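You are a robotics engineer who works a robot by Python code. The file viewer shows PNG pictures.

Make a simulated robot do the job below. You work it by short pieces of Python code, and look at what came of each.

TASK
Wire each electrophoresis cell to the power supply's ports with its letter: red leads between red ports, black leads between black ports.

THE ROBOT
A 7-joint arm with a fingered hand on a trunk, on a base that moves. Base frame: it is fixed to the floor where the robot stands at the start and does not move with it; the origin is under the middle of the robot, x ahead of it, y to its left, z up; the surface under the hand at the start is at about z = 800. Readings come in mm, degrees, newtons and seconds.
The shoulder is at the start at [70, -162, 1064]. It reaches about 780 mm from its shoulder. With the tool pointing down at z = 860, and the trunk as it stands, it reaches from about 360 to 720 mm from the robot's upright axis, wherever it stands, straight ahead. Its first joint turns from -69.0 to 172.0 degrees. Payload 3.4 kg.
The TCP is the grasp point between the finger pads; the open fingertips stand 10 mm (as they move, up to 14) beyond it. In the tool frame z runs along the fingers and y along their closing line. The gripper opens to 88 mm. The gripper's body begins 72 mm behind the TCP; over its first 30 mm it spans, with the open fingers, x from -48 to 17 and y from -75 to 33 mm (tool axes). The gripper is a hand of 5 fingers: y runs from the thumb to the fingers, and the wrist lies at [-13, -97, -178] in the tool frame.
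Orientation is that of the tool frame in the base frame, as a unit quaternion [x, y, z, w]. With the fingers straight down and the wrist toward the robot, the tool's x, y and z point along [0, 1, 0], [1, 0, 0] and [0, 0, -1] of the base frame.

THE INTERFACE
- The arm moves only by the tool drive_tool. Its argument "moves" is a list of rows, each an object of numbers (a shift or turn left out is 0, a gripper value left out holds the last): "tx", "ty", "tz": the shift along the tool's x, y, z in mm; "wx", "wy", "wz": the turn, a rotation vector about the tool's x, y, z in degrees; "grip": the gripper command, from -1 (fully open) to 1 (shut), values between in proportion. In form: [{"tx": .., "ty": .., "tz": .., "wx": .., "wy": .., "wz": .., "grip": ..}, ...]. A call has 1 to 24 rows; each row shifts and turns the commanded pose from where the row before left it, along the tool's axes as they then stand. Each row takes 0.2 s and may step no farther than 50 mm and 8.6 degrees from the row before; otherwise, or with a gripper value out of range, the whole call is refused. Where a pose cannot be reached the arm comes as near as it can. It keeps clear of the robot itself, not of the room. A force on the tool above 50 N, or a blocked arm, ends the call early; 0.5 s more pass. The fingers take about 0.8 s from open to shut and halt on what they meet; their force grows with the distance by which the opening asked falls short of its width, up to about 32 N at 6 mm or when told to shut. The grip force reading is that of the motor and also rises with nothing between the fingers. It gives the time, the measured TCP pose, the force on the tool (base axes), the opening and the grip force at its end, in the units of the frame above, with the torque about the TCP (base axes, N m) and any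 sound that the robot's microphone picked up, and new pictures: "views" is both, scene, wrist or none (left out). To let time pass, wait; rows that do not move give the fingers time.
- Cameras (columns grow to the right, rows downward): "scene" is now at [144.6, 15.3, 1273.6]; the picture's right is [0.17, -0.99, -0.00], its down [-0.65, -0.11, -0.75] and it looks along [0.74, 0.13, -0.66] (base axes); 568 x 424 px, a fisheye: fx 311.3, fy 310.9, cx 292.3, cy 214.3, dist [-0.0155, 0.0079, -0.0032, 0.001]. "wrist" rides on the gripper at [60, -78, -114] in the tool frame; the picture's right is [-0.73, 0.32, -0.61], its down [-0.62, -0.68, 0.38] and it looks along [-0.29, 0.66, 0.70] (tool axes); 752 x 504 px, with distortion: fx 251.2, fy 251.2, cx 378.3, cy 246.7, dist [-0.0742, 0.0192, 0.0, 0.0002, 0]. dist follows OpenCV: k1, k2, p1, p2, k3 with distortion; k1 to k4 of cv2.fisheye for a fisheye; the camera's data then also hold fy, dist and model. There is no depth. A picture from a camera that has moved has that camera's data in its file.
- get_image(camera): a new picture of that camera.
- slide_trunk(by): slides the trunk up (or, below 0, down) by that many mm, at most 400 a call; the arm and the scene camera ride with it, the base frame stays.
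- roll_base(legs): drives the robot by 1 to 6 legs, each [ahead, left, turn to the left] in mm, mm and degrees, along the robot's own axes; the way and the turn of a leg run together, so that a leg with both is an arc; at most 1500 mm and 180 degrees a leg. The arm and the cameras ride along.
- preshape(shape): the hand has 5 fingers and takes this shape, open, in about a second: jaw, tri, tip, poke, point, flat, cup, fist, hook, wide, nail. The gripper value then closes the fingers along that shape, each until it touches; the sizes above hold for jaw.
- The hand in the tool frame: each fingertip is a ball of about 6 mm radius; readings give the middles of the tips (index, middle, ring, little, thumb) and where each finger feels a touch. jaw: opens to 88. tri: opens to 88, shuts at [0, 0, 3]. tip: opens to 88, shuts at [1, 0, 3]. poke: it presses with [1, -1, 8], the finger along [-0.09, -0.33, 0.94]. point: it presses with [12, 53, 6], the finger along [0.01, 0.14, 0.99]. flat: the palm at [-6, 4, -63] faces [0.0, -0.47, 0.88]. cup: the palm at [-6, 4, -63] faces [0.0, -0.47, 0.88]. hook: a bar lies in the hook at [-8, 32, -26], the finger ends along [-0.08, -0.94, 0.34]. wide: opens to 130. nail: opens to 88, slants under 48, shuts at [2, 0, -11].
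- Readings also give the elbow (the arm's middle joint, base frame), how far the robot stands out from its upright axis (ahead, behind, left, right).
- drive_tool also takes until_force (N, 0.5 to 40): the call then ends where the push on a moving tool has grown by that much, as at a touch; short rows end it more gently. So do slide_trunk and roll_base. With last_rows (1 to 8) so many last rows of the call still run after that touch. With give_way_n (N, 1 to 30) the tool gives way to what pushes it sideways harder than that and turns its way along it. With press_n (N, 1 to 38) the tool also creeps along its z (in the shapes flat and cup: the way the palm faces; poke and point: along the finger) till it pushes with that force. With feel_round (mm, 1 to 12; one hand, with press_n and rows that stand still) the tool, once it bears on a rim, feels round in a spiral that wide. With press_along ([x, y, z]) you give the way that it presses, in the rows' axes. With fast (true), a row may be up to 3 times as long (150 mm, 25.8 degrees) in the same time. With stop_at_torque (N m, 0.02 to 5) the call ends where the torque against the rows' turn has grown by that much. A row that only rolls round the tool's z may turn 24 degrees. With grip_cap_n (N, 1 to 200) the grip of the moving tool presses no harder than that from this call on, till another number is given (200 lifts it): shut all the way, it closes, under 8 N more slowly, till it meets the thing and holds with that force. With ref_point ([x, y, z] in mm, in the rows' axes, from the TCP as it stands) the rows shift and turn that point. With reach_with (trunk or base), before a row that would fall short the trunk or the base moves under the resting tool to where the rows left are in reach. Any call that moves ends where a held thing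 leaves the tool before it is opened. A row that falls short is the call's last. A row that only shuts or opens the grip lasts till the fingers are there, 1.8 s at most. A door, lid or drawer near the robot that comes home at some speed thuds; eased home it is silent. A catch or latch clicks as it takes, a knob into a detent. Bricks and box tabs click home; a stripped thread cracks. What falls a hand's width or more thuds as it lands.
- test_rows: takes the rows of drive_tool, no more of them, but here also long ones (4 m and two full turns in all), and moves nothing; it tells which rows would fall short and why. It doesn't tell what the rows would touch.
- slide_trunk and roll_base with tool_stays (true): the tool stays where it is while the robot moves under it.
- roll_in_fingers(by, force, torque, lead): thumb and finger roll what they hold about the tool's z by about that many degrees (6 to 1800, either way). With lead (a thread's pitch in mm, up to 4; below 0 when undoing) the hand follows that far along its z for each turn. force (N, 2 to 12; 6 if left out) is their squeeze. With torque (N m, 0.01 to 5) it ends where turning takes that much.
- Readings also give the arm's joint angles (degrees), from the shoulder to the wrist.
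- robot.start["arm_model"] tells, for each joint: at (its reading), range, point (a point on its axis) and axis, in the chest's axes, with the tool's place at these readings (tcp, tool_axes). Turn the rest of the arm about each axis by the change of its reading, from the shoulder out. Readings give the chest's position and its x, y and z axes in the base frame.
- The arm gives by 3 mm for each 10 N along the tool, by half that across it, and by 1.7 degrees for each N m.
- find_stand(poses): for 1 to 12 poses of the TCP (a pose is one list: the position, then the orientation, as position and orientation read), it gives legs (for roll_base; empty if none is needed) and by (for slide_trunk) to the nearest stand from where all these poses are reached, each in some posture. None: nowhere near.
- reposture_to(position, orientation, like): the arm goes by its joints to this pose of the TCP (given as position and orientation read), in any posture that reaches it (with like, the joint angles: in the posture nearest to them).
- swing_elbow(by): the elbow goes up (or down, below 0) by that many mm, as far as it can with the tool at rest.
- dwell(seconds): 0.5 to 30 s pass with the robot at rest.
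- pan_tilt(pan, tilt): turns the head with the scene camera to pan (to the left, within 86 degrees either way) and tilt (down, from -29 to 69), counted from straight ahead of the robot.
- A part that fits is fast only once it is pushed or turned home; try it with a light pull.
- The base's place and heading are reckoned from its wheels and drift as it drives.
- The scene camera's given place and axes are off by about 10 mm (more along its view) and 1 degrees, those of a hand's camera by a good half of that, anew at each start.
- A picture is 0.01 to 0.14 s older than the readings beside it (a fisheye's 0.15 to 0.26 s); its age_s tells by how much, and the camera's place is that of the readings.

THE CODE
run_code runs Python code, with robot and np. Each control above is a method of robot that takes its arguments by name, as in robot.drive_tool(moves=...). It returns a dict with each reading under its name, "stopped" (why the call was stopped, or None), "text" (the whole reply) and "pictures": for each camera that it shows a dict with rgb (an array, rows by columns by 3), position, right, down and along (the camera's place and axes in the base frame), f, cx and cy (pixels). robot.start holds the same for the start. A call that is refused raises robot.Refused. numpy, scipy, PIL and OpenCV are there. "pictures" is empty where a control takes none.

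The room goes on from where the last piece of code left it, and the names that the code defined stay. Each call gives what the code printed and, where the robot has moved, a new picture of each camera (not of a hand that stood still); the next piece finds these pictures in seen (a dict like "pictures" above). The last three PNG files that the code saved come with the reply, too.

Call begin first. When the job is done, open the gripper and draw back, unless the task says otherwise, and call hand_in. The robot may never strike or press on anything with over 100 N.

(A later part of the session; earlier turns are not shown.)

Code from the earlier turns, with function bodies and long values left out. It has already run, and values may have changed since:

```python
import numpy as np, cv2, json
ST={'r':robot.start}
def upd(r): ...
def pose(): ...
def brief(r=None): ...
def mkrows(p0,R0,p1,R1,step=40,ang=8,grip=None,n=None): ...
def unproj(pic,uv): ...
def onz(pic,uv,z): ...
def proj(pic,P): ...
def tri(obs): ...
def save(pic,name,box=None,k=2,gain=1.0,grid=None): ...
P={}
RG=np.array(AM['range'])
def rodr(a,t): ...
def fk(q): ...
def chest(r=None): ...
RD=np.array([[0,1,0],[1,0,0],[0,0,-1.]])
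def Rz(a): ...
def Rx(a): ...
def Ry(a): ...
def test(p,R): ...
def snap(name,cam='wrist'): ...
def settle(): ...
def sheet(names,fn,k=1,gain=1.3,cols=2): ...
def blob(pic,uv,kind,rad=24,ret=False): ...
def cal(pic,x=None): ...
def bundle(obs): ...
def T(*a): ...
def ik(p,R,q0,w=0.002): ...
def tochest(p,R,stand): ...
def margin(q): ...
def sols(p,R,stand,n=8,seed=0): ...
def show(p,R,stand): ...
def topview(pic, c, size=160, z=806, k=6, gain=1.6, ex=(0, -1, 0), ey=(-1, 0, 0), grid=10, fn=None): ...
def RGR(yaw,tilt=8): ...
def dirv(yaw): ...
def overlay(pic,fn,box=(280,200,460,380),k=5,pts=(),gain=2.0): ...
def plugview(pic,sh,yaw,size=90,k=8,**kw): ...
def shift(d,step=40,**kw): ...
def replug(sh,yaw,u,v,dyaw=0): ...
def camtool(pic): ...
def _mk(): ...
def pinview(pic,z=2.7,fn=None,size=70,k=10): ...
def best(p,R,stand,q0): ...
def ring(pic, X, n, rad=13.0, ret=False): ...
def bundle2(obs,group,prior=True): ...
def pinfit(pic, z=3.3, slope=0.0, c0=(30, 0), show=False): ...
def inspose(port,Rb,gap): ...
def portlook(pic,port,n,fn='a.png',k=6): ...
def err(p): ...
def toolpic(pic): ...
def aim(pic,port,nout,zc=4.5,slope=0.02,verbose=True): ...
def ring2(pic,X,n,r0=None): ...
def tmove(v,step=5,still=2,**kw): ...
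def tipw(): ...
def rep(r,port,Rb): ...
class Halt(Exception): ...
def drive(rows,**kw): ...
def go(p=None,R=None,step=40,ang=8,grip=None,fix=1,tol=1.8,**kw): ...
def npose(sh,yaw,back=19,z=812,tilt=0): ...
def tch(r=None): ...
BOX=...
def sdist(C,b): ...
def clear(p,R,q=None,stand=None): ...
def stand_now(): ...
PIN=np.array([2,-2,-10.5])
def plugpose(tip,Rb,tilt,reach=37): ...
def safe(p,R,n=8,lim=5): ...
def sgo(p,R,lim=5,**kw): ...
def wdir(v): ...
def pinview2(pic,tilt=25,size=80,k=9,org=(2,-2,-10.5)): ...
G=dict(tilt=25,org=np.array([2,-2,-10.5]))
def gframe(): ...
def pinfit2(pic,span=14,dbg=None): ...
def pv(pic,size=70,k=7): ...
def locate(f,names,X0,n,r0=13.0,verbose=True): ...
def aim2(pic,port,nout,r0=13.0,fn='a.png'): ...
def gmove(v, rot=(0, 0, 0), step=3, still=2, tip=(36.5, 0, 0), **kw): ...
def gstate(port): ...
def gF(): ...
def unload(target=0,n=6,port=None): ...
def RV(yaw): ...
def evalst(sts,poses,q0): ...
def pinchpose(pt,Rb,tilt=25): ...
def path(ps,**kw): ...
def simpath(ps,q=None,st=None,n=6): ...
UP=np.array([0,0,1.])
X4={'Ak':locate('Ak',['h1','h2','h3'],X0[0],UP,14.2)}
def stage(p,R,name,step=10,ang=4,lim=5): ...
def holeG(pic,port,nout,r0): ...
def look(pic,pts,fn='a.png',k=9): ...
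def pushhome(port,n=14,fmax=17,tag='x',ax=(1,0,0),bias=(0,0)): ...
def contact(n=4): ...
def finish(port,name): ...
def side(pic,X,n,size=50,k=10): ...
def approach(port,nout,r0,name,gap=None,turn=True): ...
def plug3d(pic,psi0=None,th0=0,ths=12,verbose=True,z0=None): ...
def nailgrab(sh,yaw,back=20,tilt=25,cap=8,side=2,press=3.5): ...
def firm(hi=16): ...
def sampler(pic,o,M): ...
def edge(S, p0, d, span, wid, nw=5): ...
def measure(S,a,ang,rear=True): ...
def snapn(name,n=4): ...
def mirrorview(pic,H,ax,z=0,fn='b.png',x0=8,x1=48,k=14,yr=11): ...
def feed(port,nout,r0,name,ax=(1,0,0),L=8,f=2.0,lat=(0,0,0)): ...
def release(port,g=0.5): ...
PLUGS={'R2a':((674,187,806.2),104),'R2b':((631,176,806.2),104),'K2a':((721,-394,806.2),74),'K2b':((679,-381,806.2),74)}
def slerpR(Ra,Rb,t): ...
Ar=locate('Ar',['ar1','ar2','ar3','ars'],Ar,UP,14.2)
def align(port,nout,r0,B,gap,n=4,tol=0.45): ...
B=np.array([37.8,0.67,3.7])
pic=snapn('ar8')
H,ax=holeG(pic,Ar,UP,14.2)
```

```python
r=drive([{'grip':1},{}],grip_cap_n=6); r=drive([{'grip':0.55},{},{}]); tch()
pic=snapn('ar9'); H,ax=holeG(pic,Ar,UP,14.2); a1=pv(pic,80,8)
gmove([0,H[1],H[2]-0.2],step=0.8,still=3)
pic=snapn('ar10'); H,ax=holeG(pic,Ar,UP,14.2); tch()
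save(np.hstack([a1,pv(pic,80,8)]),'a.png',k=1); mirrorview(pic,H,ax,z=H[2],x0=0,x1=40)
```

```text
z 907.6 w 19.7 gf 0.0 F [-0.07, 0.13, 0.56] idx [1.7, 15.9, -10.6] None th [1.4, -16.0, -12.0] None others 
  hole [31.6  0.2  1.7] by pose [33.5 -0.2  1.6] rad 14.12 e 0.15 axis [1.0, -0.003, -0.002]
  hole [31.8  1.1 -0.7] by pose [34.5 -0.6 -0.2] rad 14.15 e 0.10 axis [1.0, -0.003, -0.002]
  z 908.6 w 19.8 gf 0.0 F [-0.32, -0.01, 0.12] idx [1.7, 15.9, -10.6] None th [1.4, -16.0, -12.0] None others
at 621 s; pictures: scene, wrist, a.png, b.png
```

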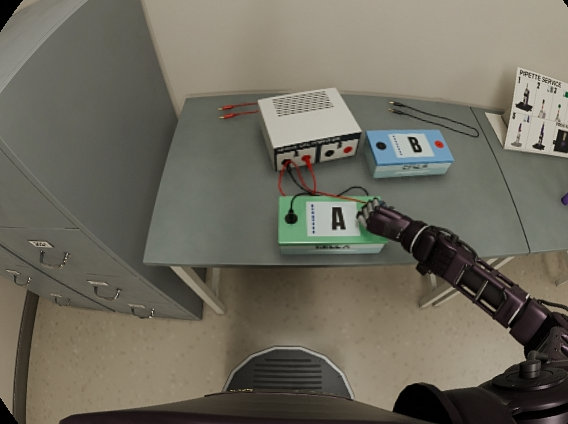

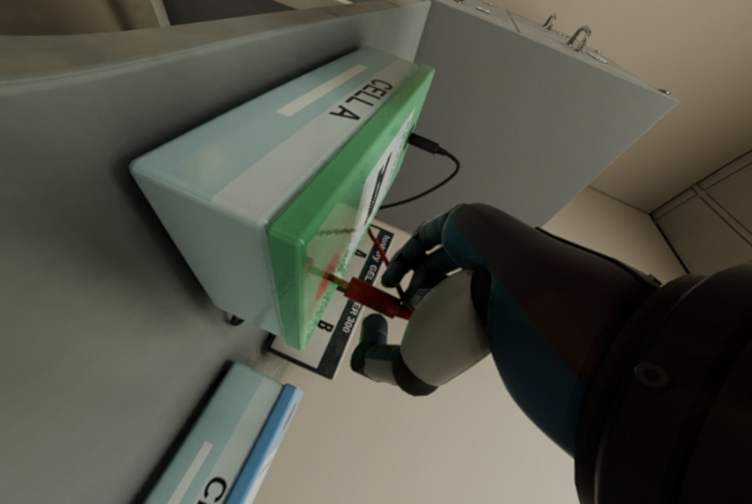

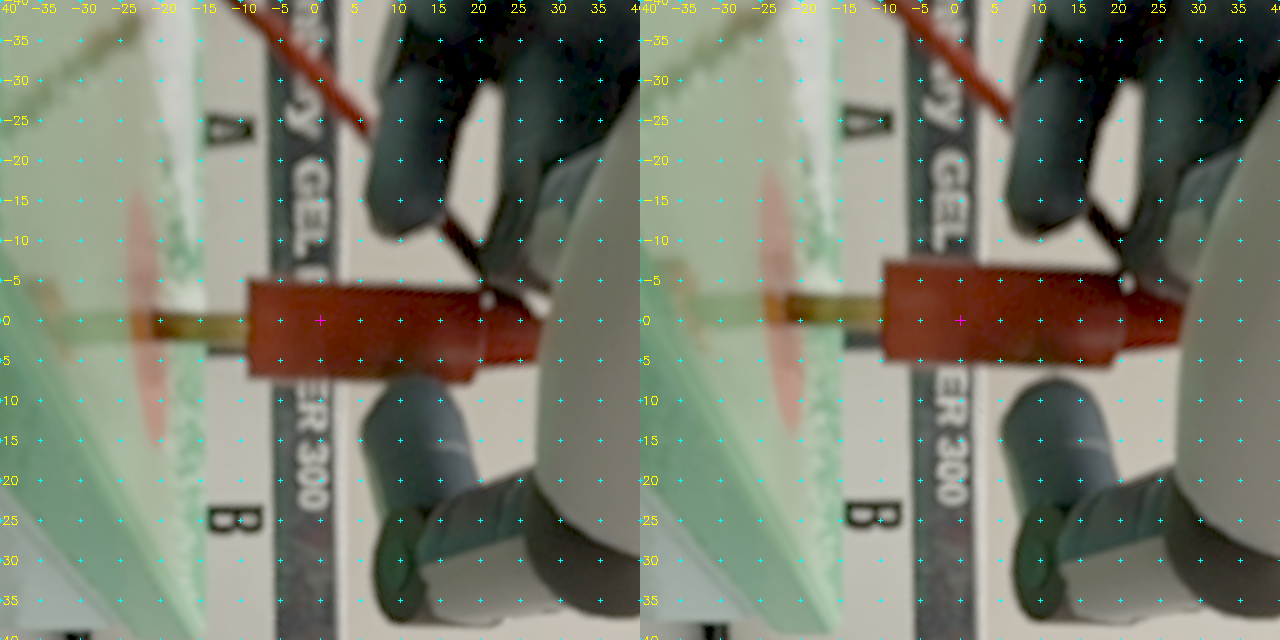

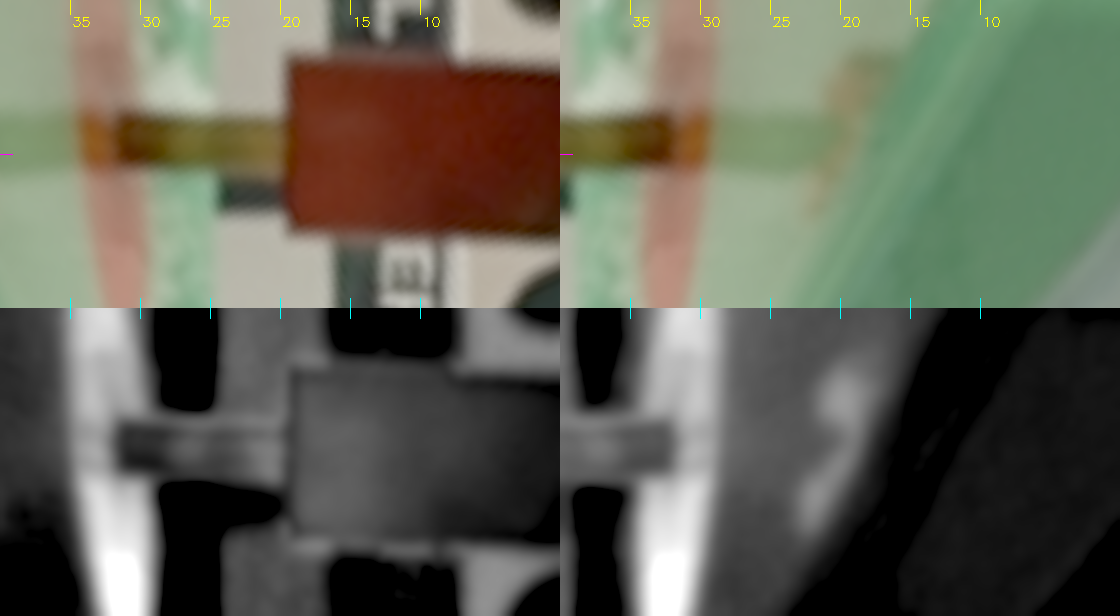

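```python
gmove([0,1.0,1.0],step=0.8,still=3)
pic=snapn('ar11',2); H,ax=holeG(pic,Ar,UP,14.2)
r=drive([{'grip':1},{},{},{},{}],grip_cap_n=6); tch(); c=contact()
pic=snapn('ar12'); H,ax=holeG(pic,Ar,UP,14.2); save(pv(pic,80,8),'a.png',k=1)
```

```text
hole [31.2 -1.  -1.8] by pose [33.  -2.6 -1.3] rad 14.11 e 0.12 axis [1.0, -0.005, -0.002]
  z 907.2 w 6.9 gf 6.5 F [-0.4, -0.08, 0.28] idx [2.7, 7.5, -11.5] [3.3, 4.3, -11.3] th [1.5, -12.5, -11.7] [1.9, -8.3, -11.8] others 
  contacts G [ 0.5  5.5 -0.8] [-0.5 -6.2 -1.4] tips [ 0.2  9.5 -1.2] [ -1.  -10.5  -0.9] F [ 0.2  0.2 -0.3] gf 5.5 mid None
  hole [31.3 -0.9 -1.7] by pose [33.1 -2.4 -1.2] rad 14.24 e 0.12 axis [1.0, -0.003, -0.002]
at 626 s; pictures: scene, wrist, a.png
```

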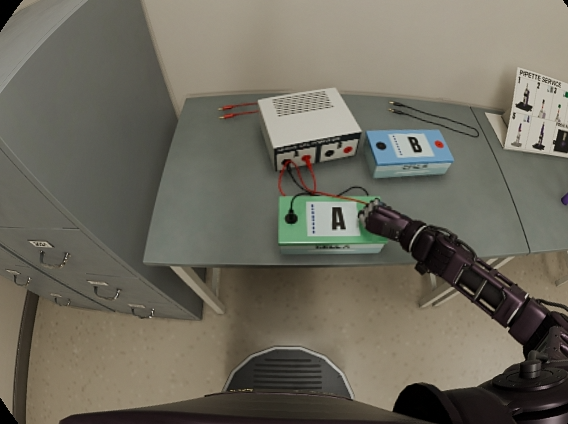

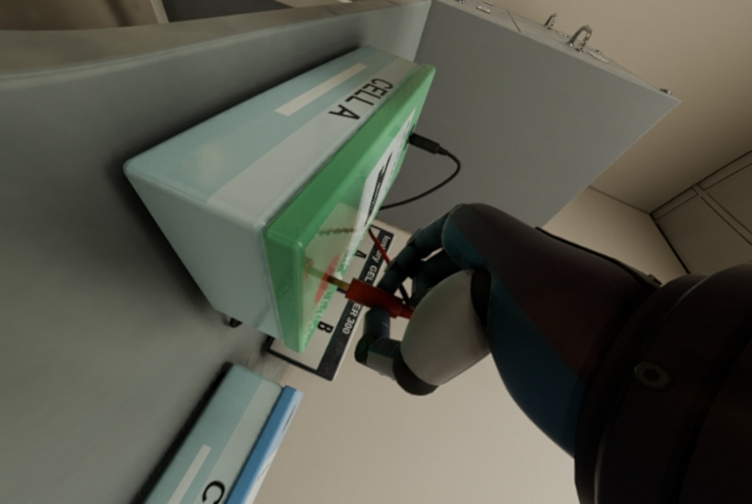

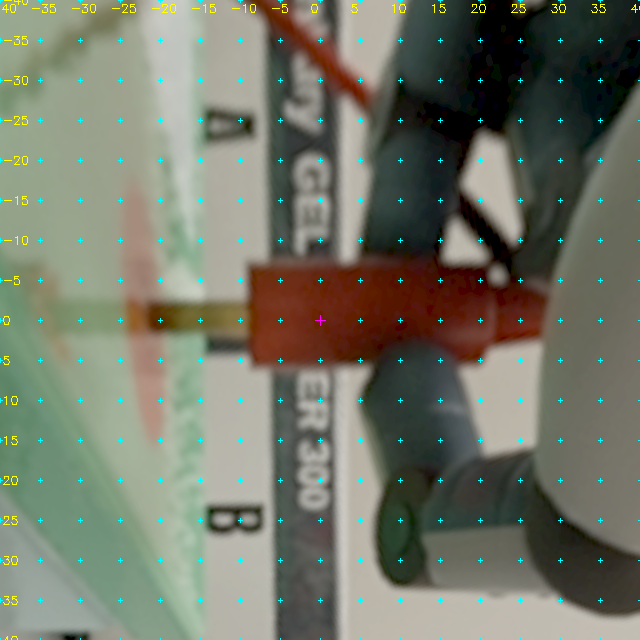

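```python
gmove([0.5,-0.4,-0.4],step=0.8,still=2)
r=drive([{'grip':1},{},{},{}],grip_cap_n=20); tch(); contact(2)
ok=pushhome(Ar,n=12,tag='arp',ax=ax,fmax=15); print(ok); contact(2)
```

```text
z 908.5 w 5.1 gf 17.3 F [0.12, 0.84, 1.04] idx [5.5, 7.5, -9.7] [4.4, 4.9, -10.8] th [1.6, -11.2, -11.9] [3.4, -7.0, -13.5] others 
  contacts G [ 2.1  5.6 -1.8] [-0.  -5.4 -2.7] tips [ 1.8  8.3 -0.5] [-1.  -9.2 -1.1] F [-1.2  0.5  0.3] gf 9.0 mid None
  depth(pose) 4.3 F(along,across,down) [-2.8  0.6  0.3] gf 19.0 w 5.0 [[4.5, 3.6, -11.2], [2.7, -7.2, -13.2]] []
  depth(pose) 6.1 F(along,across,down) [-4.7  0.7  0.3] gf 20.0 w 5.8 [[4.2, 3.9, -11.4], [2.8, -6.9, -14.1]] []
  depth(pose) 8.6 F(along,across,down) [-4.9 -0.3  1.6] gf 20.1 w 5.8 [[3.8, 3.8, -12.2], [2.6, -7.0, -13.7]] []
  depth(pose) 10.3 F(along,across,down) [-6.  -0.4  1.1] gf 20.0 w 5.8 [[2.6, 3.7, -11.3], [2.9, -6.4, -13.7]] []
  depth(pose) 11.8 F(along,across,down) [-7.8 -0.4  0.8] gf 19.5 w 5.9 [[3.1, 4.2, -12.1], [2.4, -7.1, -14.0]] []
  depth(pose) 11.6 F(along,across,down) [-10.9  -0.9   1.1] gf 19.7 w 5.5 [[3.3, 4.0, -12.1], [2.4, -7.7, -14.3]] []
  depth(pose) 15.8 F(along,across,down) [-10.7  -0.7   3.8] gf 20.2 w 3.3 [[3.4, 1.6, -13.1], [-9.6, 0.8, -29.0], [2.5, -7.2, -13.5]] []
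  depth(pose) 18.4 F(along,across,down) [-8.2  0.2  5.9] gf 20.0 w 0.3 [[5.4, -0.4, -13.8], [-8.5, 0.8, -28.7], [3.1, -6.5, -14.0]] []
  depth(pose) 19.5 F(along,across,down) [-9.4  0.3  5.7] gf 19.9 w 0.3 [[3.7, 0.6, -12.1], [-7.4, -0.4, -28.5], [1.9, -4.8, -12.6]] ['heard: snap']
True
  contacts G [1.7 1.  0.6] [-0.3 -1.8  0.1] tips [1.2 3.8 0.1] [-0.6 -3.4  0.9] F [-8.7  0.5  4.3] gf 20.2 mid [-7.2, 0.0, -27.8]
at 641 s; pictures: scene, wrist, a.png
```

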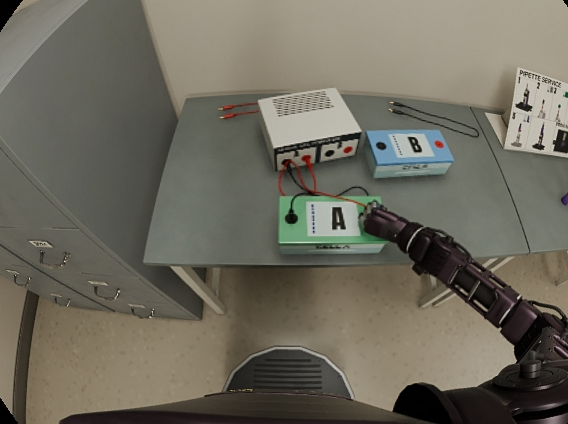

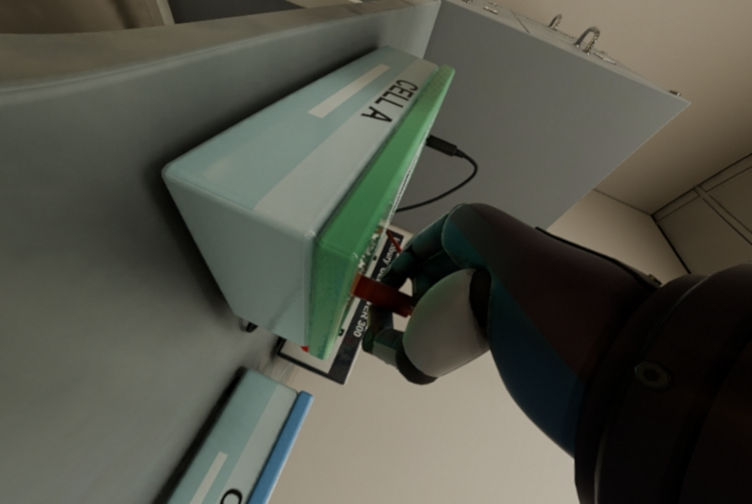

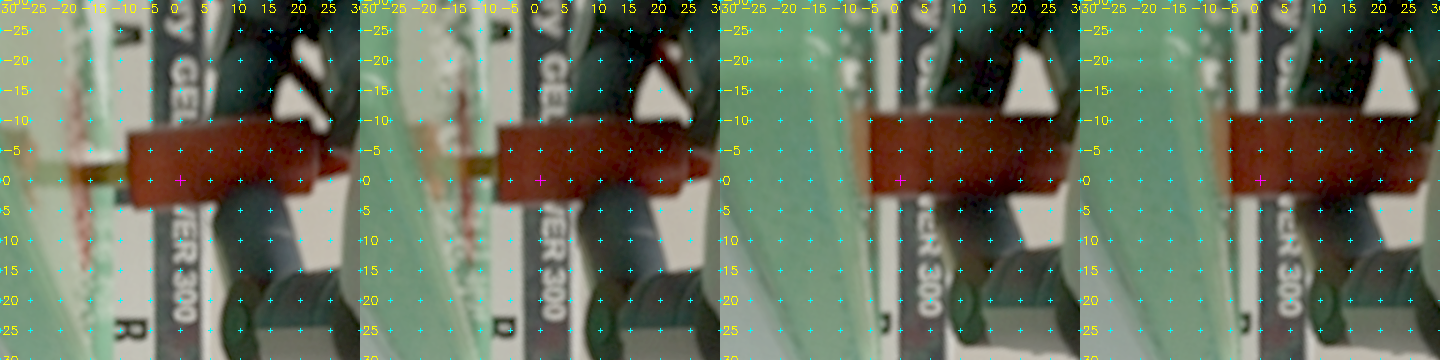

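```python
unload(-1,port=Ar,n=4)
r=drive([{'grip':1},{}],grip_cap_n=6); r=drive([{'grip':0.5},{},{}]); tch()
pic=snapn('ar13'); a1=side(pic,Ar,UP)
gmove([-3,0,-10]); tch(); pic=snapn('ar14'); a2=side(pic,Ar,UP)
save(np.hstack([a1,a2]),'a.png',k=1)
```

```text
depth(pose) 18.4 F(along,across,down) [-0.2  0.3  1. ] gf 14.3 w 0.3 [[-9.0, -0.6, -27.4], [0.9, -3.3, -10.3]] []
  z 893.7 w 22.9 gf 0.1 F [-2.84, 0.49, 2.32] idx [1.2, 18.3, -10.5] None th [2.2, -17.8, -11.2] None others [[-5.2, 2.1, -22.1], None, None]
  z 895.4 w 22.9 gf 0.0 F [-0.01, -0.19, 0.27] idx [1.2, 18.3, -10.5] None th [2.2, -17.8, -11.2] None others
at 653 s; pictures: scene, wrist, a.png
```

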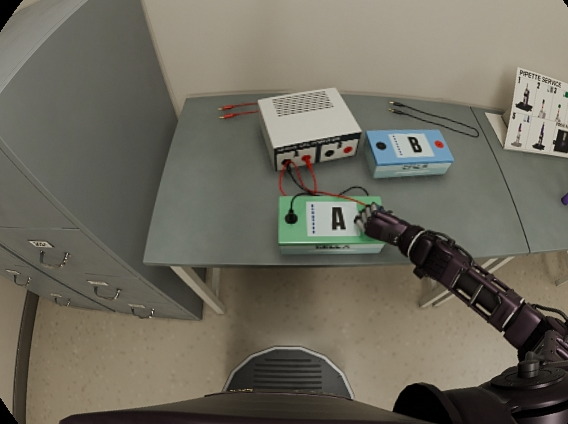

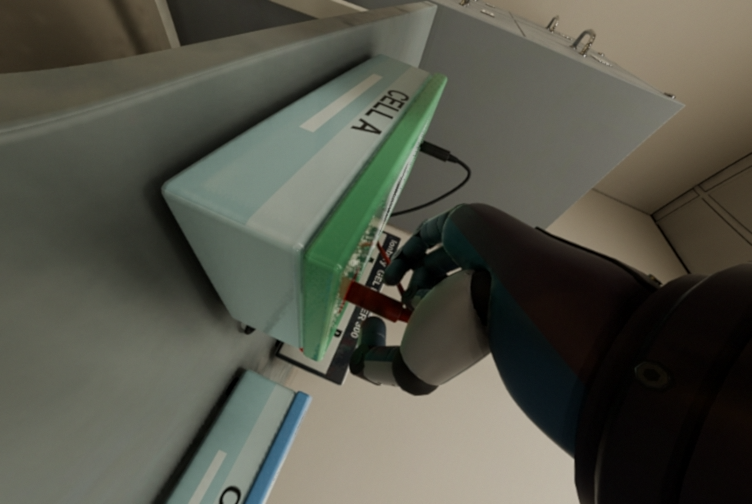

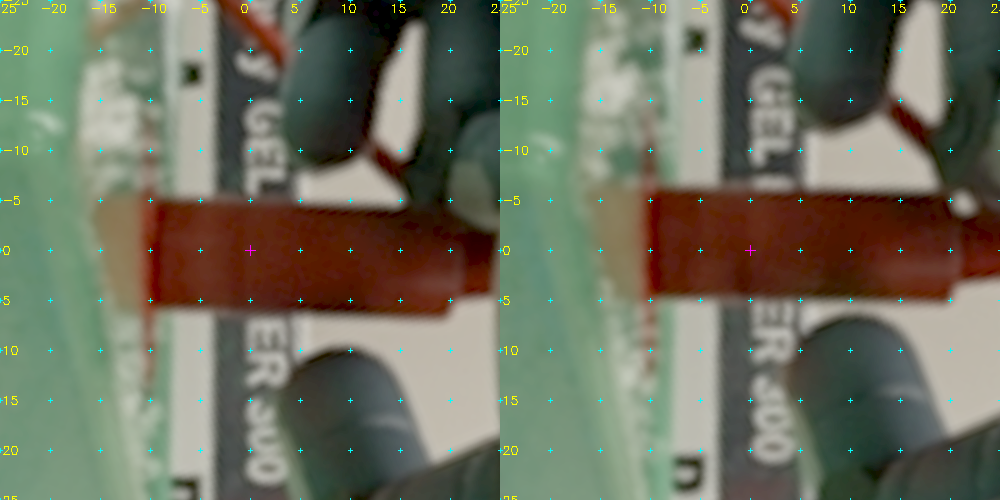

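```python
gmove([-8,0,-30]); tch(); gmove([-40,0,-20],step=10); tch()
BOX['Arplug']=((220.6,-229.7),0,(6,6),922)
p,R=pose(); print(p)
sgo(*pinchpose((150,-225,990),RV(0)))
r=upd(robot.roll_base(legs=[[0,180,0]])); r=settle(); print(stand_now(),r['position'],r['joint angles'])
Ak=X4['Ak'].copy()
pic=snap('ak0'); sc=snap('s','scene'); save(sc,'s.png',k=2,gain=1.3); save(side(pic,Ak,UP,size=70,k=8),'a.png',k=1)
```

```text
z 902.5 w 22.9 gf 0.2 F [-0.39, -0.26, -0.44] idx [1.2, 18.3, -10.5] None th [2.2, -17.8, -11.2] None others 
  z 943.5 w 22.9 gf 0.1 F [-0.49, -0.46, 0.39] idx [1.2, 18.3, -10.5] None th [2.2, -17.8, -11.2] None others 
[ 178.5 -225.8  943.5]
at [160.3, -224.0, 986.9] q [-9.0, 68.0, -30.0, 124.0, -7.0, -5.0, -18.0] clear {}
(-252.1, 146.1, -0.4, 1297.7) [162.3, -45.9, 987.7] [-9.2, 68.4, -30.2, 124.3, -7.4, -5.2, -17.7]
at 660 s; pictures: scene, wrist, s.png, a.png
```

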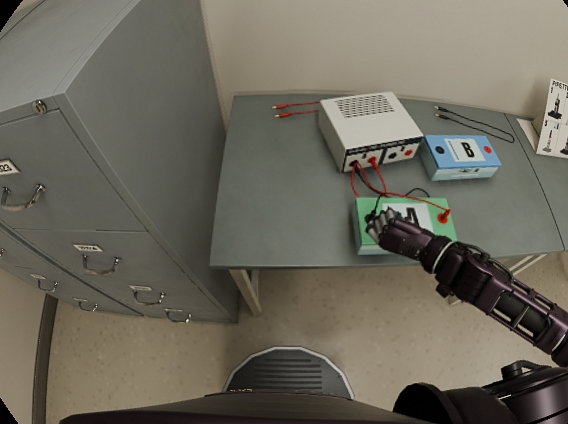

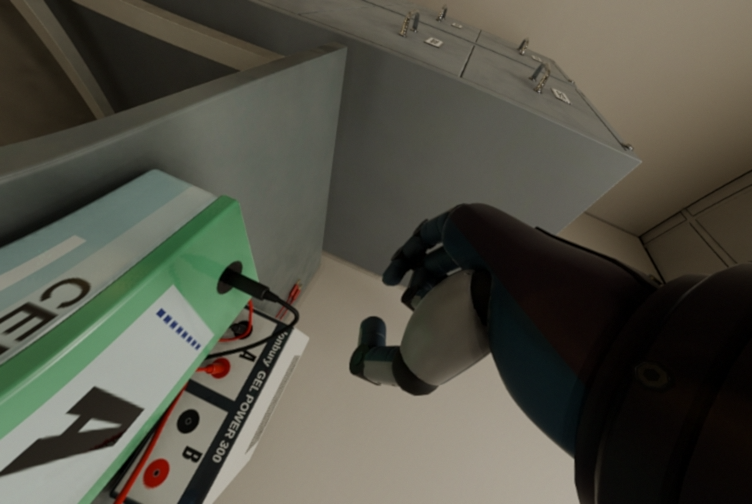

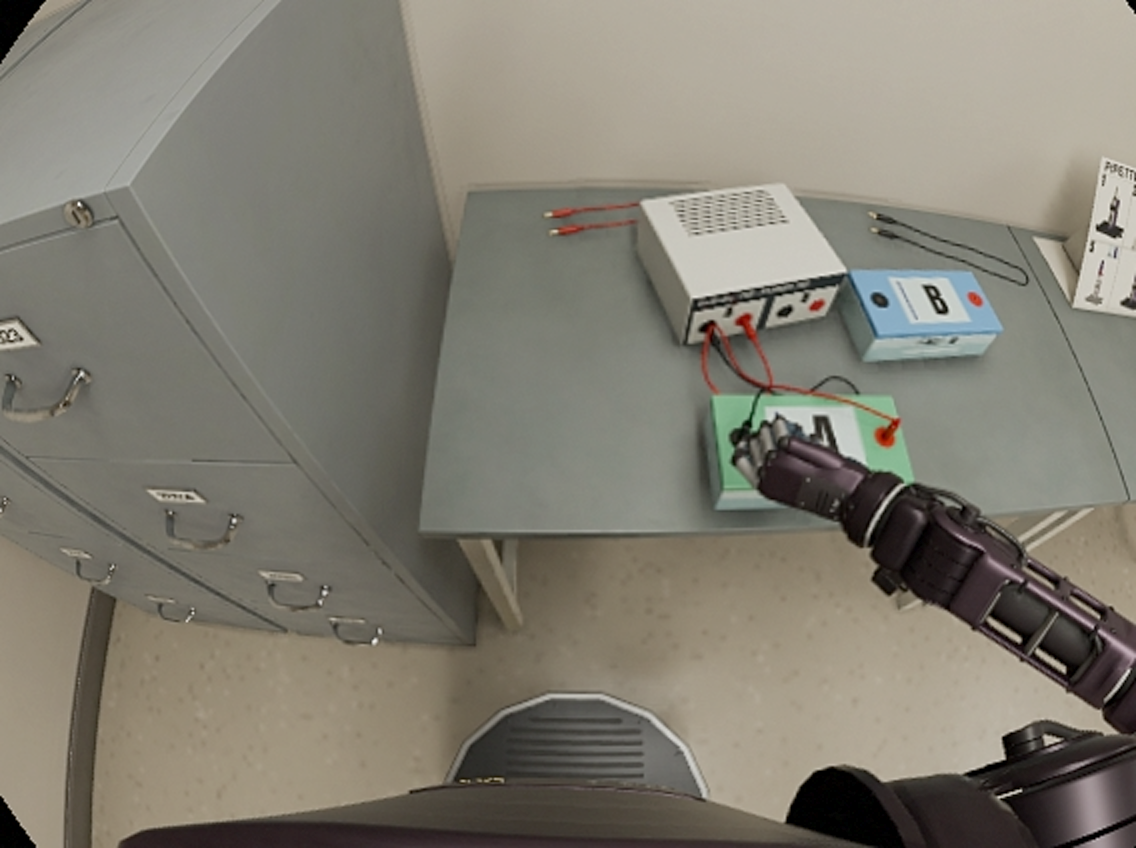

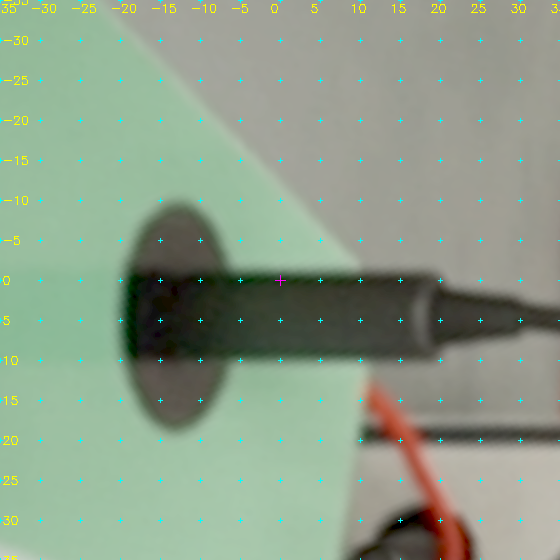

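```python
sgo(*pinchpose((215,-60,985),RV(0))); snap('ak1')
sgo(*pinchpose((185,-20,960),RV(0))); snap('ak2')
sgo(*pinchpose((175,-43,935),RV(0))); snap('ak3')
c=cal(P['ak1']); uv,_,_=ring2(P['ak1'],Ak,UP,14.2); X0=onz(c,uv,876.5); print(X0)
Ak=locate('Ak',['ak0','ak1','ak2','ak3'],X0,UP,14.2)
sgo(*pinchpose((185,Ak[1],900),RV(0)),step=10); pic=snapn('ak4')
save(np.hstack([side(pic,Ak,UP)]+[topview(P[n],Ak,50,k=10) for n in ['ak1','ak2']]),'a.png',k=1)
```

```text
at [225.2, -56.8, 980.2] q [16.0, 67.0, -50.0, 112.0, -2.0, -2.0, -17.0] clear {}
at [196.4, -19.5, 957.5] q [7.0, 61.0, -46.0, 116.0, -7.0, -6.0, -20.0] clear {}
at [184.5, -40.2, 933.2] q [-1.0, 60.0, -40.0, 112.0, -9.0, -1.0, -20.0] clear {}
[219.6 -43.4 876.5]
Ak [216.4 -46.8 877.9] d [-3.2 -3.4  1.4] [1.1, 1.6, 0.3, 0.4]
at [195.3, -46.4, 897.5] q [1.0, 55.0, -41.0, 102.0, -11.0, 6.0, -22.0] clear {'A': (17, 13)}
at 667 s; pictures: scene, wrist, a.png
```

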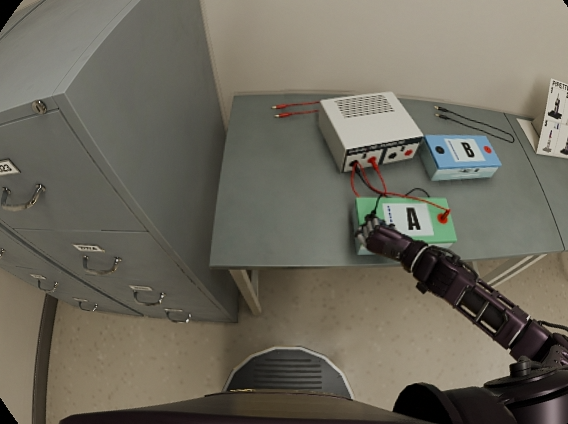

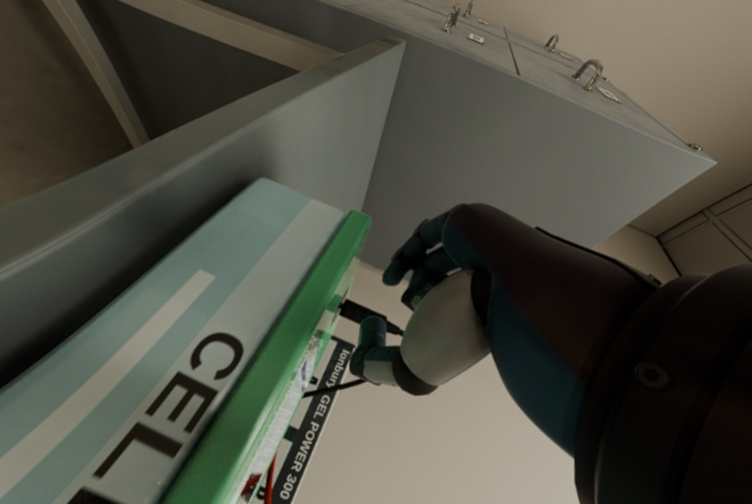

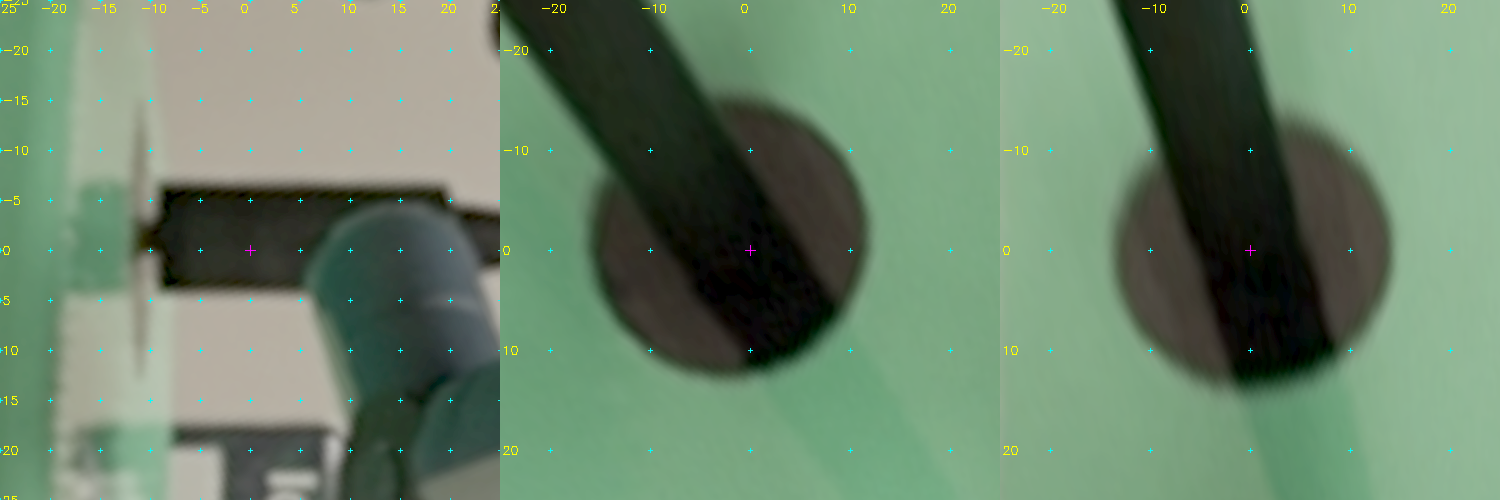

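```python
print(G, PIN)
p,R=pinchpose((Ak[0]-1,Ak[1]+0.5,899),RV(0)); r=go(p,R,step=4,until_force=3); tch()
pic=snapn('ak5'); a1=pv(pic,80,8)
r=drive([{'grip':1},{},{},{},{}],grip_cap_n=6); tch(); c=contact()
pic=snapn('ak6'); save(np.hstack([a1,pv(pic,80,8)]),'a.png',k=1)
```

```text
{'tilt': 25, 'org': array([  2. ,  -2. , -10.5])} [  2.   -2.  -10.5]
  z 895.6 w 22.9 gf 0.1 F [0.06, 0.0, -0.39] idx [1.2, 18.3, -10.5] None th [2.2, -17.8, -11.2] None others 
  z 895.9 w 8.1 gf 6.3 F [0.1, 0.99, 0.25] idx [2.6, 9.3, -11.8] [3.5, 4.8, -8.7] th [1.2, -11.6, -13.2] [0.7, -6.9, -11.3] others 
  contacts G [2.5 6.8 0.6] [-1.5 -5.3  0.1] tips [-0.  11.3 -1.4] [-1.9 -9.6 -2.1] F [-1.   1.6 -0.6] gf 5.9 mid None
at 674 s; pictures: scene, wrist, a.png
```

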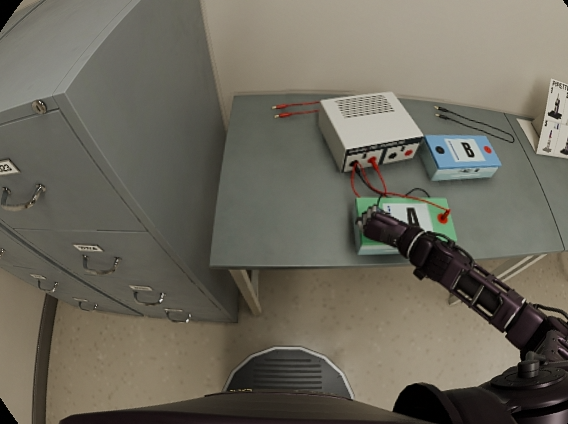

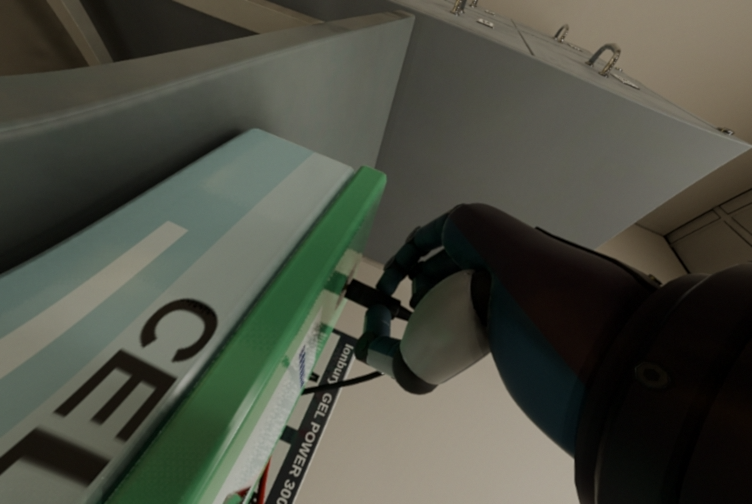

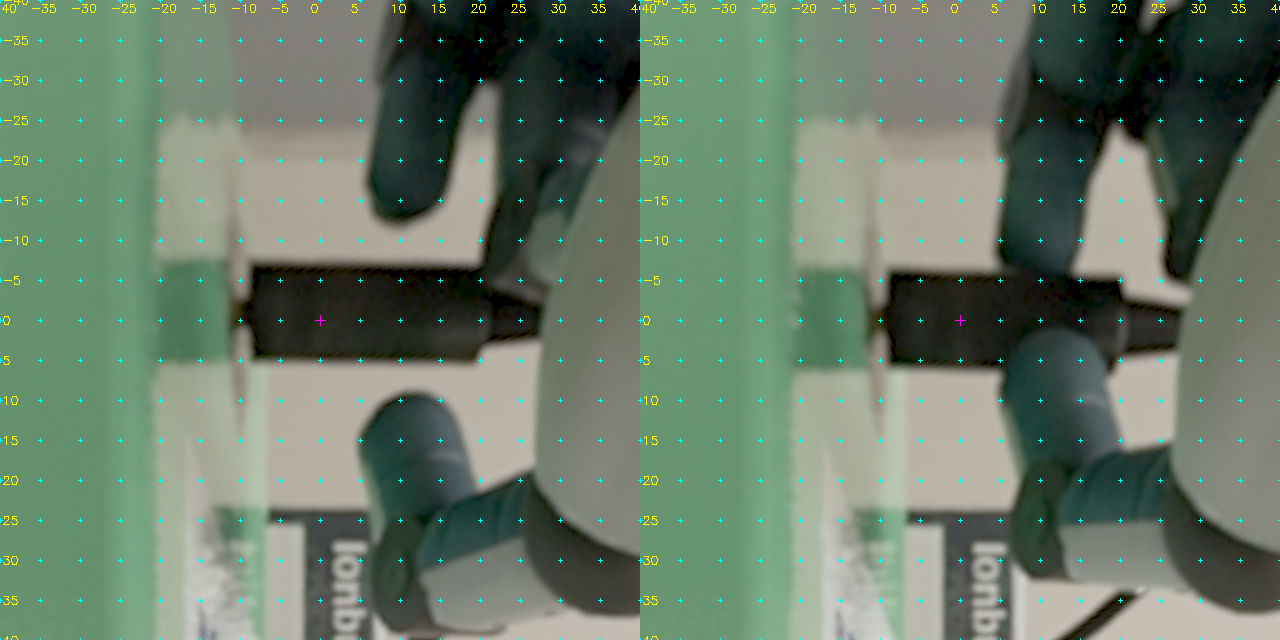

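```python
gmove([0,1.2,0.3],step=0.8,still=2)
r=drive([{'grip':1},{},{},{}],grip_cap_n=20); tch(); contact(2)
ims=[]
for i in range(7):
    F=gF(); r=gmove([1.7,np.clip(0.4*F[1],-.6,.6),np.clip(0.4*F[2],-.6,.6)],step=1,still=3); gstate(Ak); ims.append(pv(snap('akp%d'%i),60,6))
    t=r.get('touch')
    if -gF()[0]>12 or not t or not t[0] or not t[4] or r['width']<3.5: break
contact(2); save(np.hstack(ims[-4:]),'a.png',k=1)
```

```text
z 898.2 w 5.5 gf 20.7 F [-0.13, 1.52, 1.02] idx [3.6, 7.9, -10.0] [5.5, 4.3, -6.0] th [1.9, -11.3, -11.9] [1.8, -7.0, -7.1] others 
  contacts G [4.3 6.6 2.7] [ 1.3 -4.6  2.7] tips [ 1.7  9.9 -0.2] [-0.7 -9.3 -1.2] F [-2.1  1.8 -0. ] gf 20.2 mid None
  depth(pose) 15.0 F(along,across,down) [-4.8  1.4  0.1] gf 20.1 w 5.5 [[5.4, 5.1, -7.3], [2.4, -7.2, -8.3]] []
  depth(pose) 15.8 F(along,across,down) [-7.1  0.2 -0.2] gf 20.2 w 5.5 [[3.9, 5.4, -6.3], [2.2, -6.8, -8.3]] []
  depth(pose) 16.1 F(along,across,down) [-8.5 -0.7 -0.6] gf 20.1 w 5.6 [[2.7, 5.5, -6.6], [1.2, -7.2, -8.0]] []
  depth(pose) 16.6 F(along,across,down) [-10.7  -0.7   0.4] gf 20.3 w 5.6 [[2.7, 5.3, -7.0], [1.8, -7.0, -8.4]] []
  depth(pose) 19.1 F(along,across,down) [-14.8  -1.2  -0.4] gf 20.1 w 5.7 [[2.1, 4.8, -7.7], [2.1, -7.2, -7.7]] []
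  contacts G [1.7 7.  3.1] [ 0.9 -5.3  2.2] tips [ 1.7  9.9 -0.2] [-1.7 -8.1 -0.5] F [-15.1  -1.6  -1.1] gf 20.5 mid None
at 684 s; pictures: scene, wrist, a.png
```

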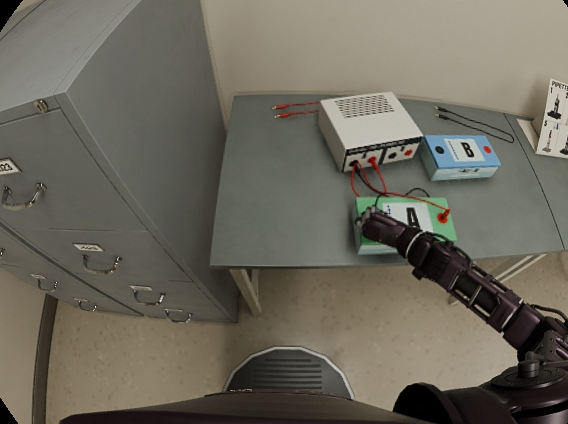

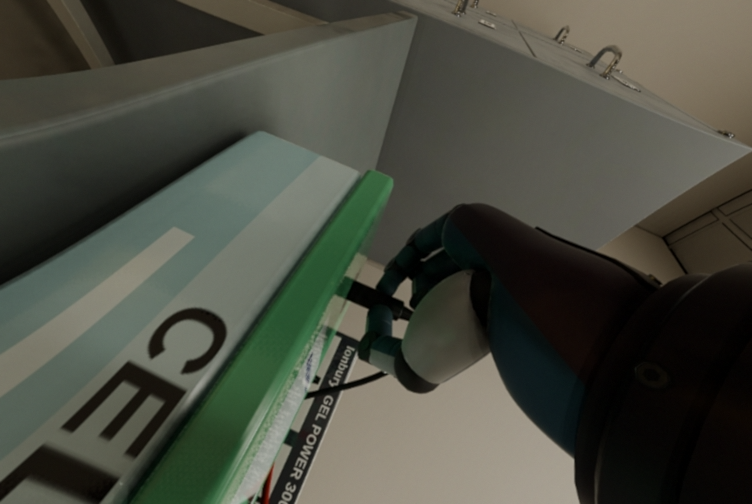

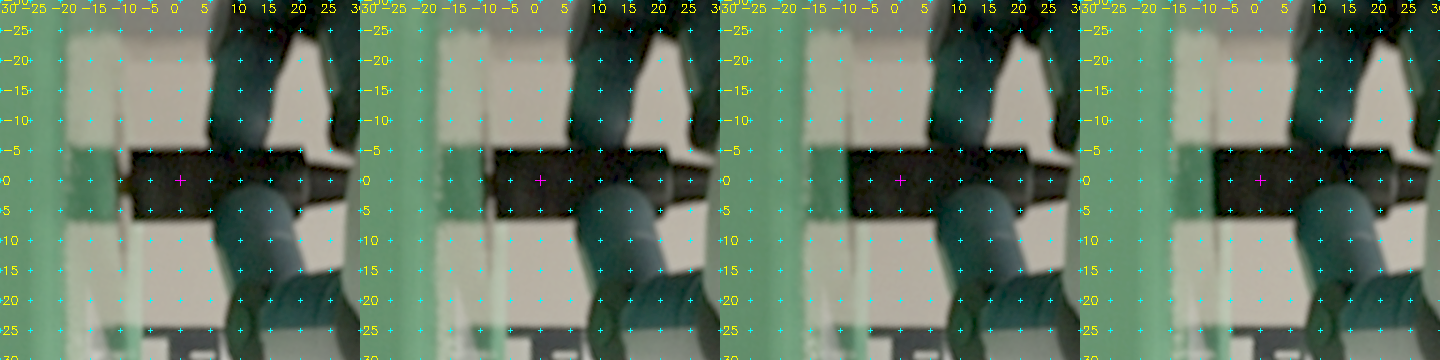

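```python
release(Ak,0.5)
gmove([-1,0,-10]); tch(); pic=snapn('ak7'); a1=side(pic,Ak,UP)
gmove([-2,0,-22],step=6); tch(); pic=snapn('ak8'); a2=side(pic,Ak,UP)
save(np.hstack([a1,a2]),'a.png',k=1)
gmove([-50,0,-15],step=10); tch()
```

```text
depth(pose) 16.3 F(along,across,down) [-1.2 -0.5 -0.1] gf 19.8 w 5.5 [[4.0, 5.2, -7.0], [4.1, -6.9, -8.0]] []
  z 895.2 w 22.3 gf 0.0 F [-0.14, 0.2, 0.64] idx [1.8, 16.7, -10.7] None th [2.3, -18.1, -12.1] None others 
  z 896.7 w 22.3 gf 0.1 F [0.25, -0.15, -0.19] idx [1.8, 16.7, -10.7] None th [2.3, -18.1, -12.1] None others 
  z 898.2 w 22.3 gf 0.0 F [0.16, 0.05, -0.2] idx [1.8, 16.7, -10.7] None th [2.3, -18.1, -12.1] None others 
  z 946.9 w 22.3 gf 0.1 F [0.1, 0.01, -0.18] idx [1.8, 16.7, -10.7] None th [2.3, -18.1, -12.1] None others
at 695 s; pictures: scene, wrist, a.png
```

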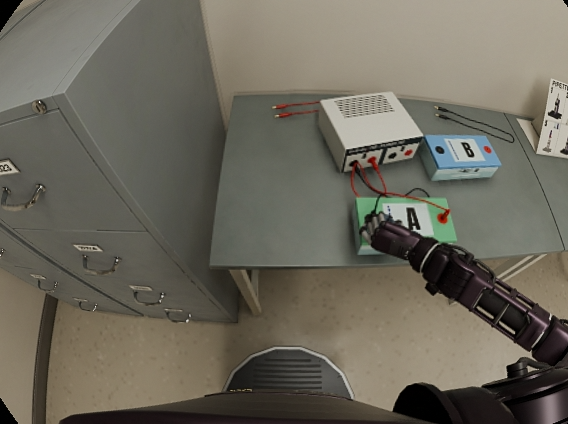

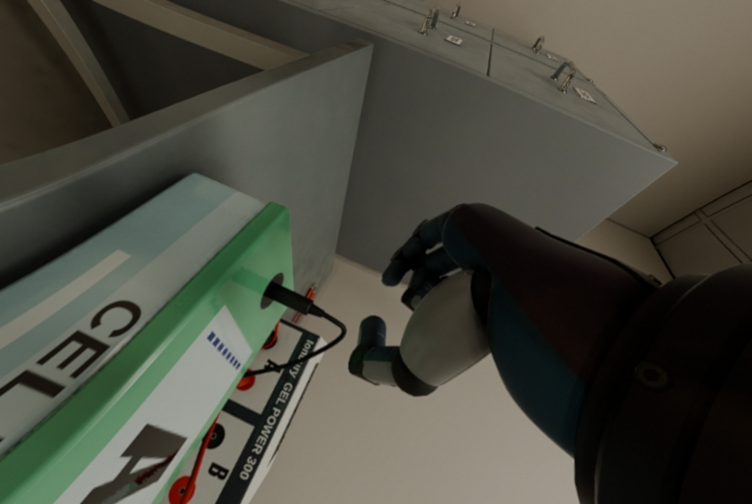

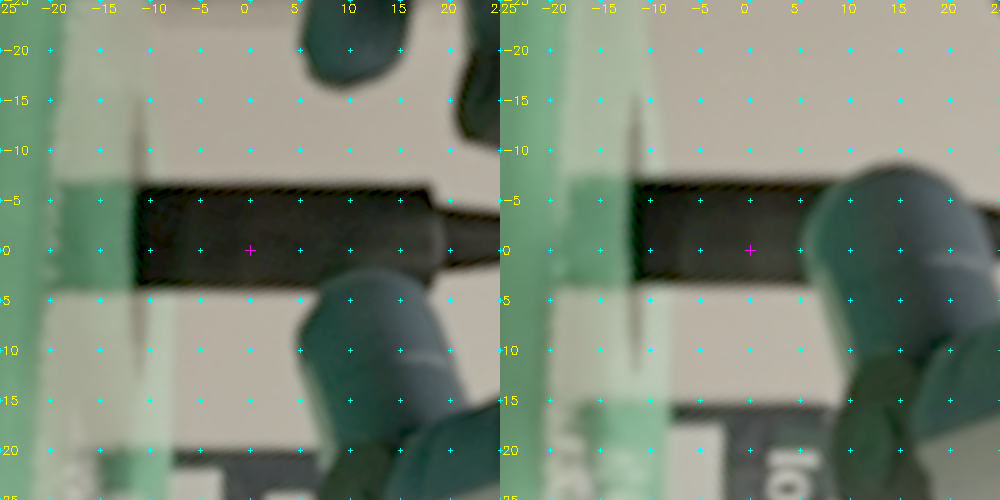

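```python
sgo(*pinchpose((170,-40,1050),RV(0)))
print(RG.tolist()); print(ST['r']['text'][-900:])
sa,ya=np.array(PLUGS['R2a'][0],float),104; sb,yb=np.array(PLUGS['R2b'][0],float),104
poses=[npose(sb,yb,21,806,15),npose(sb,yb,21,900,15),npose(sa,ya,21,806,25),npose(sa,ya,21,900,25)]
q0=np.array([60,10,-90,60,100,-45,0.])
evalst([(-60,100,50,1100),(-60,100,60,1100),(-60,100,40,1050),(-60,100,60,1150),(-60,100,70,1150),(-60,130,50,1150)],poses,q0)
```

```text
at [181.1, -37.8, 1047.2] q [9.0, 76.0, -41.0, 132.0, 2.0, -13.0, -15.0] clear {}
[[-66.0, 170.0], [-23.0, 147.0], [-147.0, 147.0], [2.0, 144.0], [-164.0, 164.0], [-81.0, 81.0], [-172.0, 172.0]]
clock: 697.9
position: [181.1, -37.8, 1047.2]
orientation: [0.0, 0.844, -0.002, 0.536]
force: [-0.2, -0.5, -0.3]
mean force: [0.32, 0.07, -0.28]
wrist_torque: [-0.01, -0.02, 0.0]
width: 22.3
gripper_force: 0.1
shape: nail
fingertips: [[1.8, 16.7, -10.7], [-7.2, -2.5, -39.7], [-21.5, -6.4, -46.5], [-30.9, -6.5, -51.8], [2.3, -18.1, -12.1]]
joint angles: [8.7, 76.2, -41.1, 131.5, 1.7, -12.7, -15.2]
elbow: [-150.3, -308.7, 1209.8]
joints allow a turn about the tool's z of: [90.0, -90.0]
trunk travel left (down, up): [-784.0, 156.0]
robot x, y, heading: [-252.1, 148.2, -0.4]
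stands out: [434.0, 261.0, 261.0, 531.0]
chest position: [-252.4, 145.5, 1296.9]
chest axes: [[0.9999, -0.0109, 0.0], [0.0109, 0.9999, 0.0021], [-0.0001, -0.0021, 1.0]]
head pan, tilt: [-0.1, 60.0]
(-60, 100, 50, 1100)
     (51, [64, 81, -88, 82, 67, -30, 58], {'PS': (9, 20)})
     (34, [63, 86, -70, 88, 72, -47, 50], {})
     (52, [47, 73, -62, 62, 96, -29, 25], {'PS': (-3, 31), 'wall': (26, 11)})
     (39, [60, 79, -63, 70, 90, -42, 32], {'wall': (26, 11)})
(-60, 100, 60, 1100)
     (51, [65, 94, -96, 84, 70, -23, 60], {'PS': (9, 20)})
     (42, [64, 101, -78, 90, 78, -39, 50], {})
     (41, [38, 87, -69, 64, 123, -19, 11], {'PS': (-3, 31), 'wall': (26, 11)})
     (51, [35, 95, -54, 72, 109, -30, 26], {'wall': (26, 11)})
(-60, 100, 40, 1050)
     (34, [64, 68, -71, 81, 65, -47, 50], {'PS': (9, 20)})
     (22, [78, 70, -72, 84, 71, -59, 47], {})
     (40, [63, 61, -66, 61, 85, -41, 30], {'PS': (-3, 31), 'wall': (26, 11)})
     (28, [76, 64, -67, 66, 83, -53, 33], {'wall': (26, 11)})
(-60, 100, 60, 1150)
     (58, [45, 89, -86, 78, 63, -14, 70], {'PS': (9, 20)})
     (49, [69, 98, -91, 88, 74, -31, 54], {})
     (33, [26, 79, -58, 56, 131, -18, -1], {'PS': (-3, 31), 'wall': (26, 11)})
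     (51, [53, 91, -78, 69, 113, -24, 21], {'wall': (26, 11)})
(-60, 100, 70, 1150)
     (47, [2, 99, -66, 78, 117, 6, 33], {'PS': (9, 20)})
     (37, [59, 110, -94, 88, 84, -20, 50], {})
     (24, [-42, 77, 10, 56, 137, -19, -9], {'PS': (-3, 31), 'wall': (26, 11)})
     (38, [78, 104, -107, 69, 126, -23, 9], {'wall': (26, 11)})
(-60, 130, 50, 1150)
     (56, [57, 80, -91, 76, 69, -19, 57], {'PS': (9, 20)})
     (46, [64, 88, -82, 86, 74, -35, 49], {})
     (51, [40, 70, -60, 53, 112, -25, 6], {'PS': (-3, 31), 'wall': (26, 11)})
     (48, [48, 80, -61, 66, 99, -33, 23], {'wall': (26, 11)})
at 698 s; pictures: scene, wrist
```

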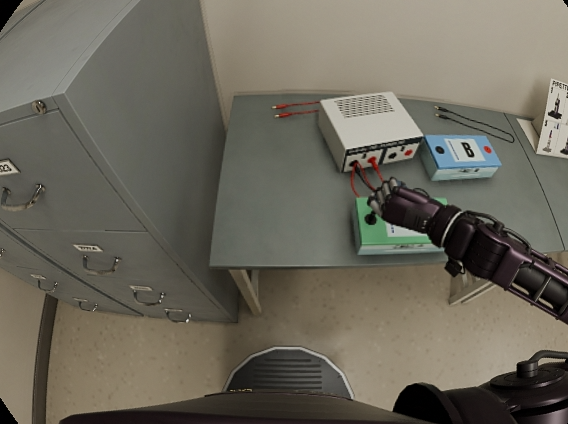

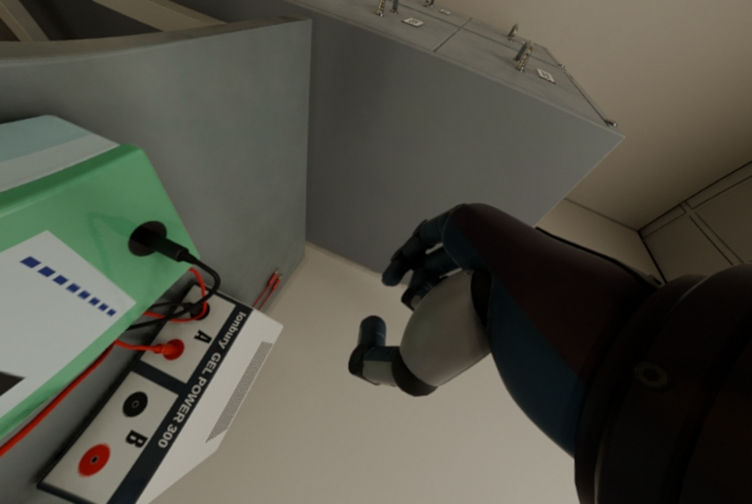

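```python
def rotb(yaw): return Rz(yaw-90)@RD
Rm=slerpR(RV(0),rotb(150),0.5)
pp=[pinchpose((270,0,1050),Rm,20),pinchpose((330,40,1020),rotb(135),15),pinchpose((370,60,1020),rotb(104),15)]
simpath(pp)
evalst([(-252,148,0,1297),(-160,130,20,1250),(-100,120,40,1200),(-65,115,55,1150)],[pp[-1]],np.array([60,40,-90,90,70,-40,40.]))
```

```text
[ 276.8    1.2 1041.6] [56, 56, -64, 106, 75, -43, -39] margin 14 {}
   [ 330.9   42.  1009.3] [63, 34, -63, 68, 91, -60, -18] margin 21 {}
   [ 371.8   61.2 1009.3] [63, 31, -67, 74, 63, -52, 29] margin 24 {}
(-252, 148, 0, 1297)
     (37, [72, 34, -83, 74, 70, -44, 34], {})
(-160, 130, 20, 1250)
     (25, [69, 76, -81, 119, 55, -50, 66], {})
(-100, 120, 40, 1200)
     (2, [76, 114, -87, 142, 57, -49, 72], {})
(-65, 115, 55, 1150)
     (-19, [98, 143, -83, 144, 82, -67, 49], {})
at 698 s; pictures: none, as the robot has not moved
```

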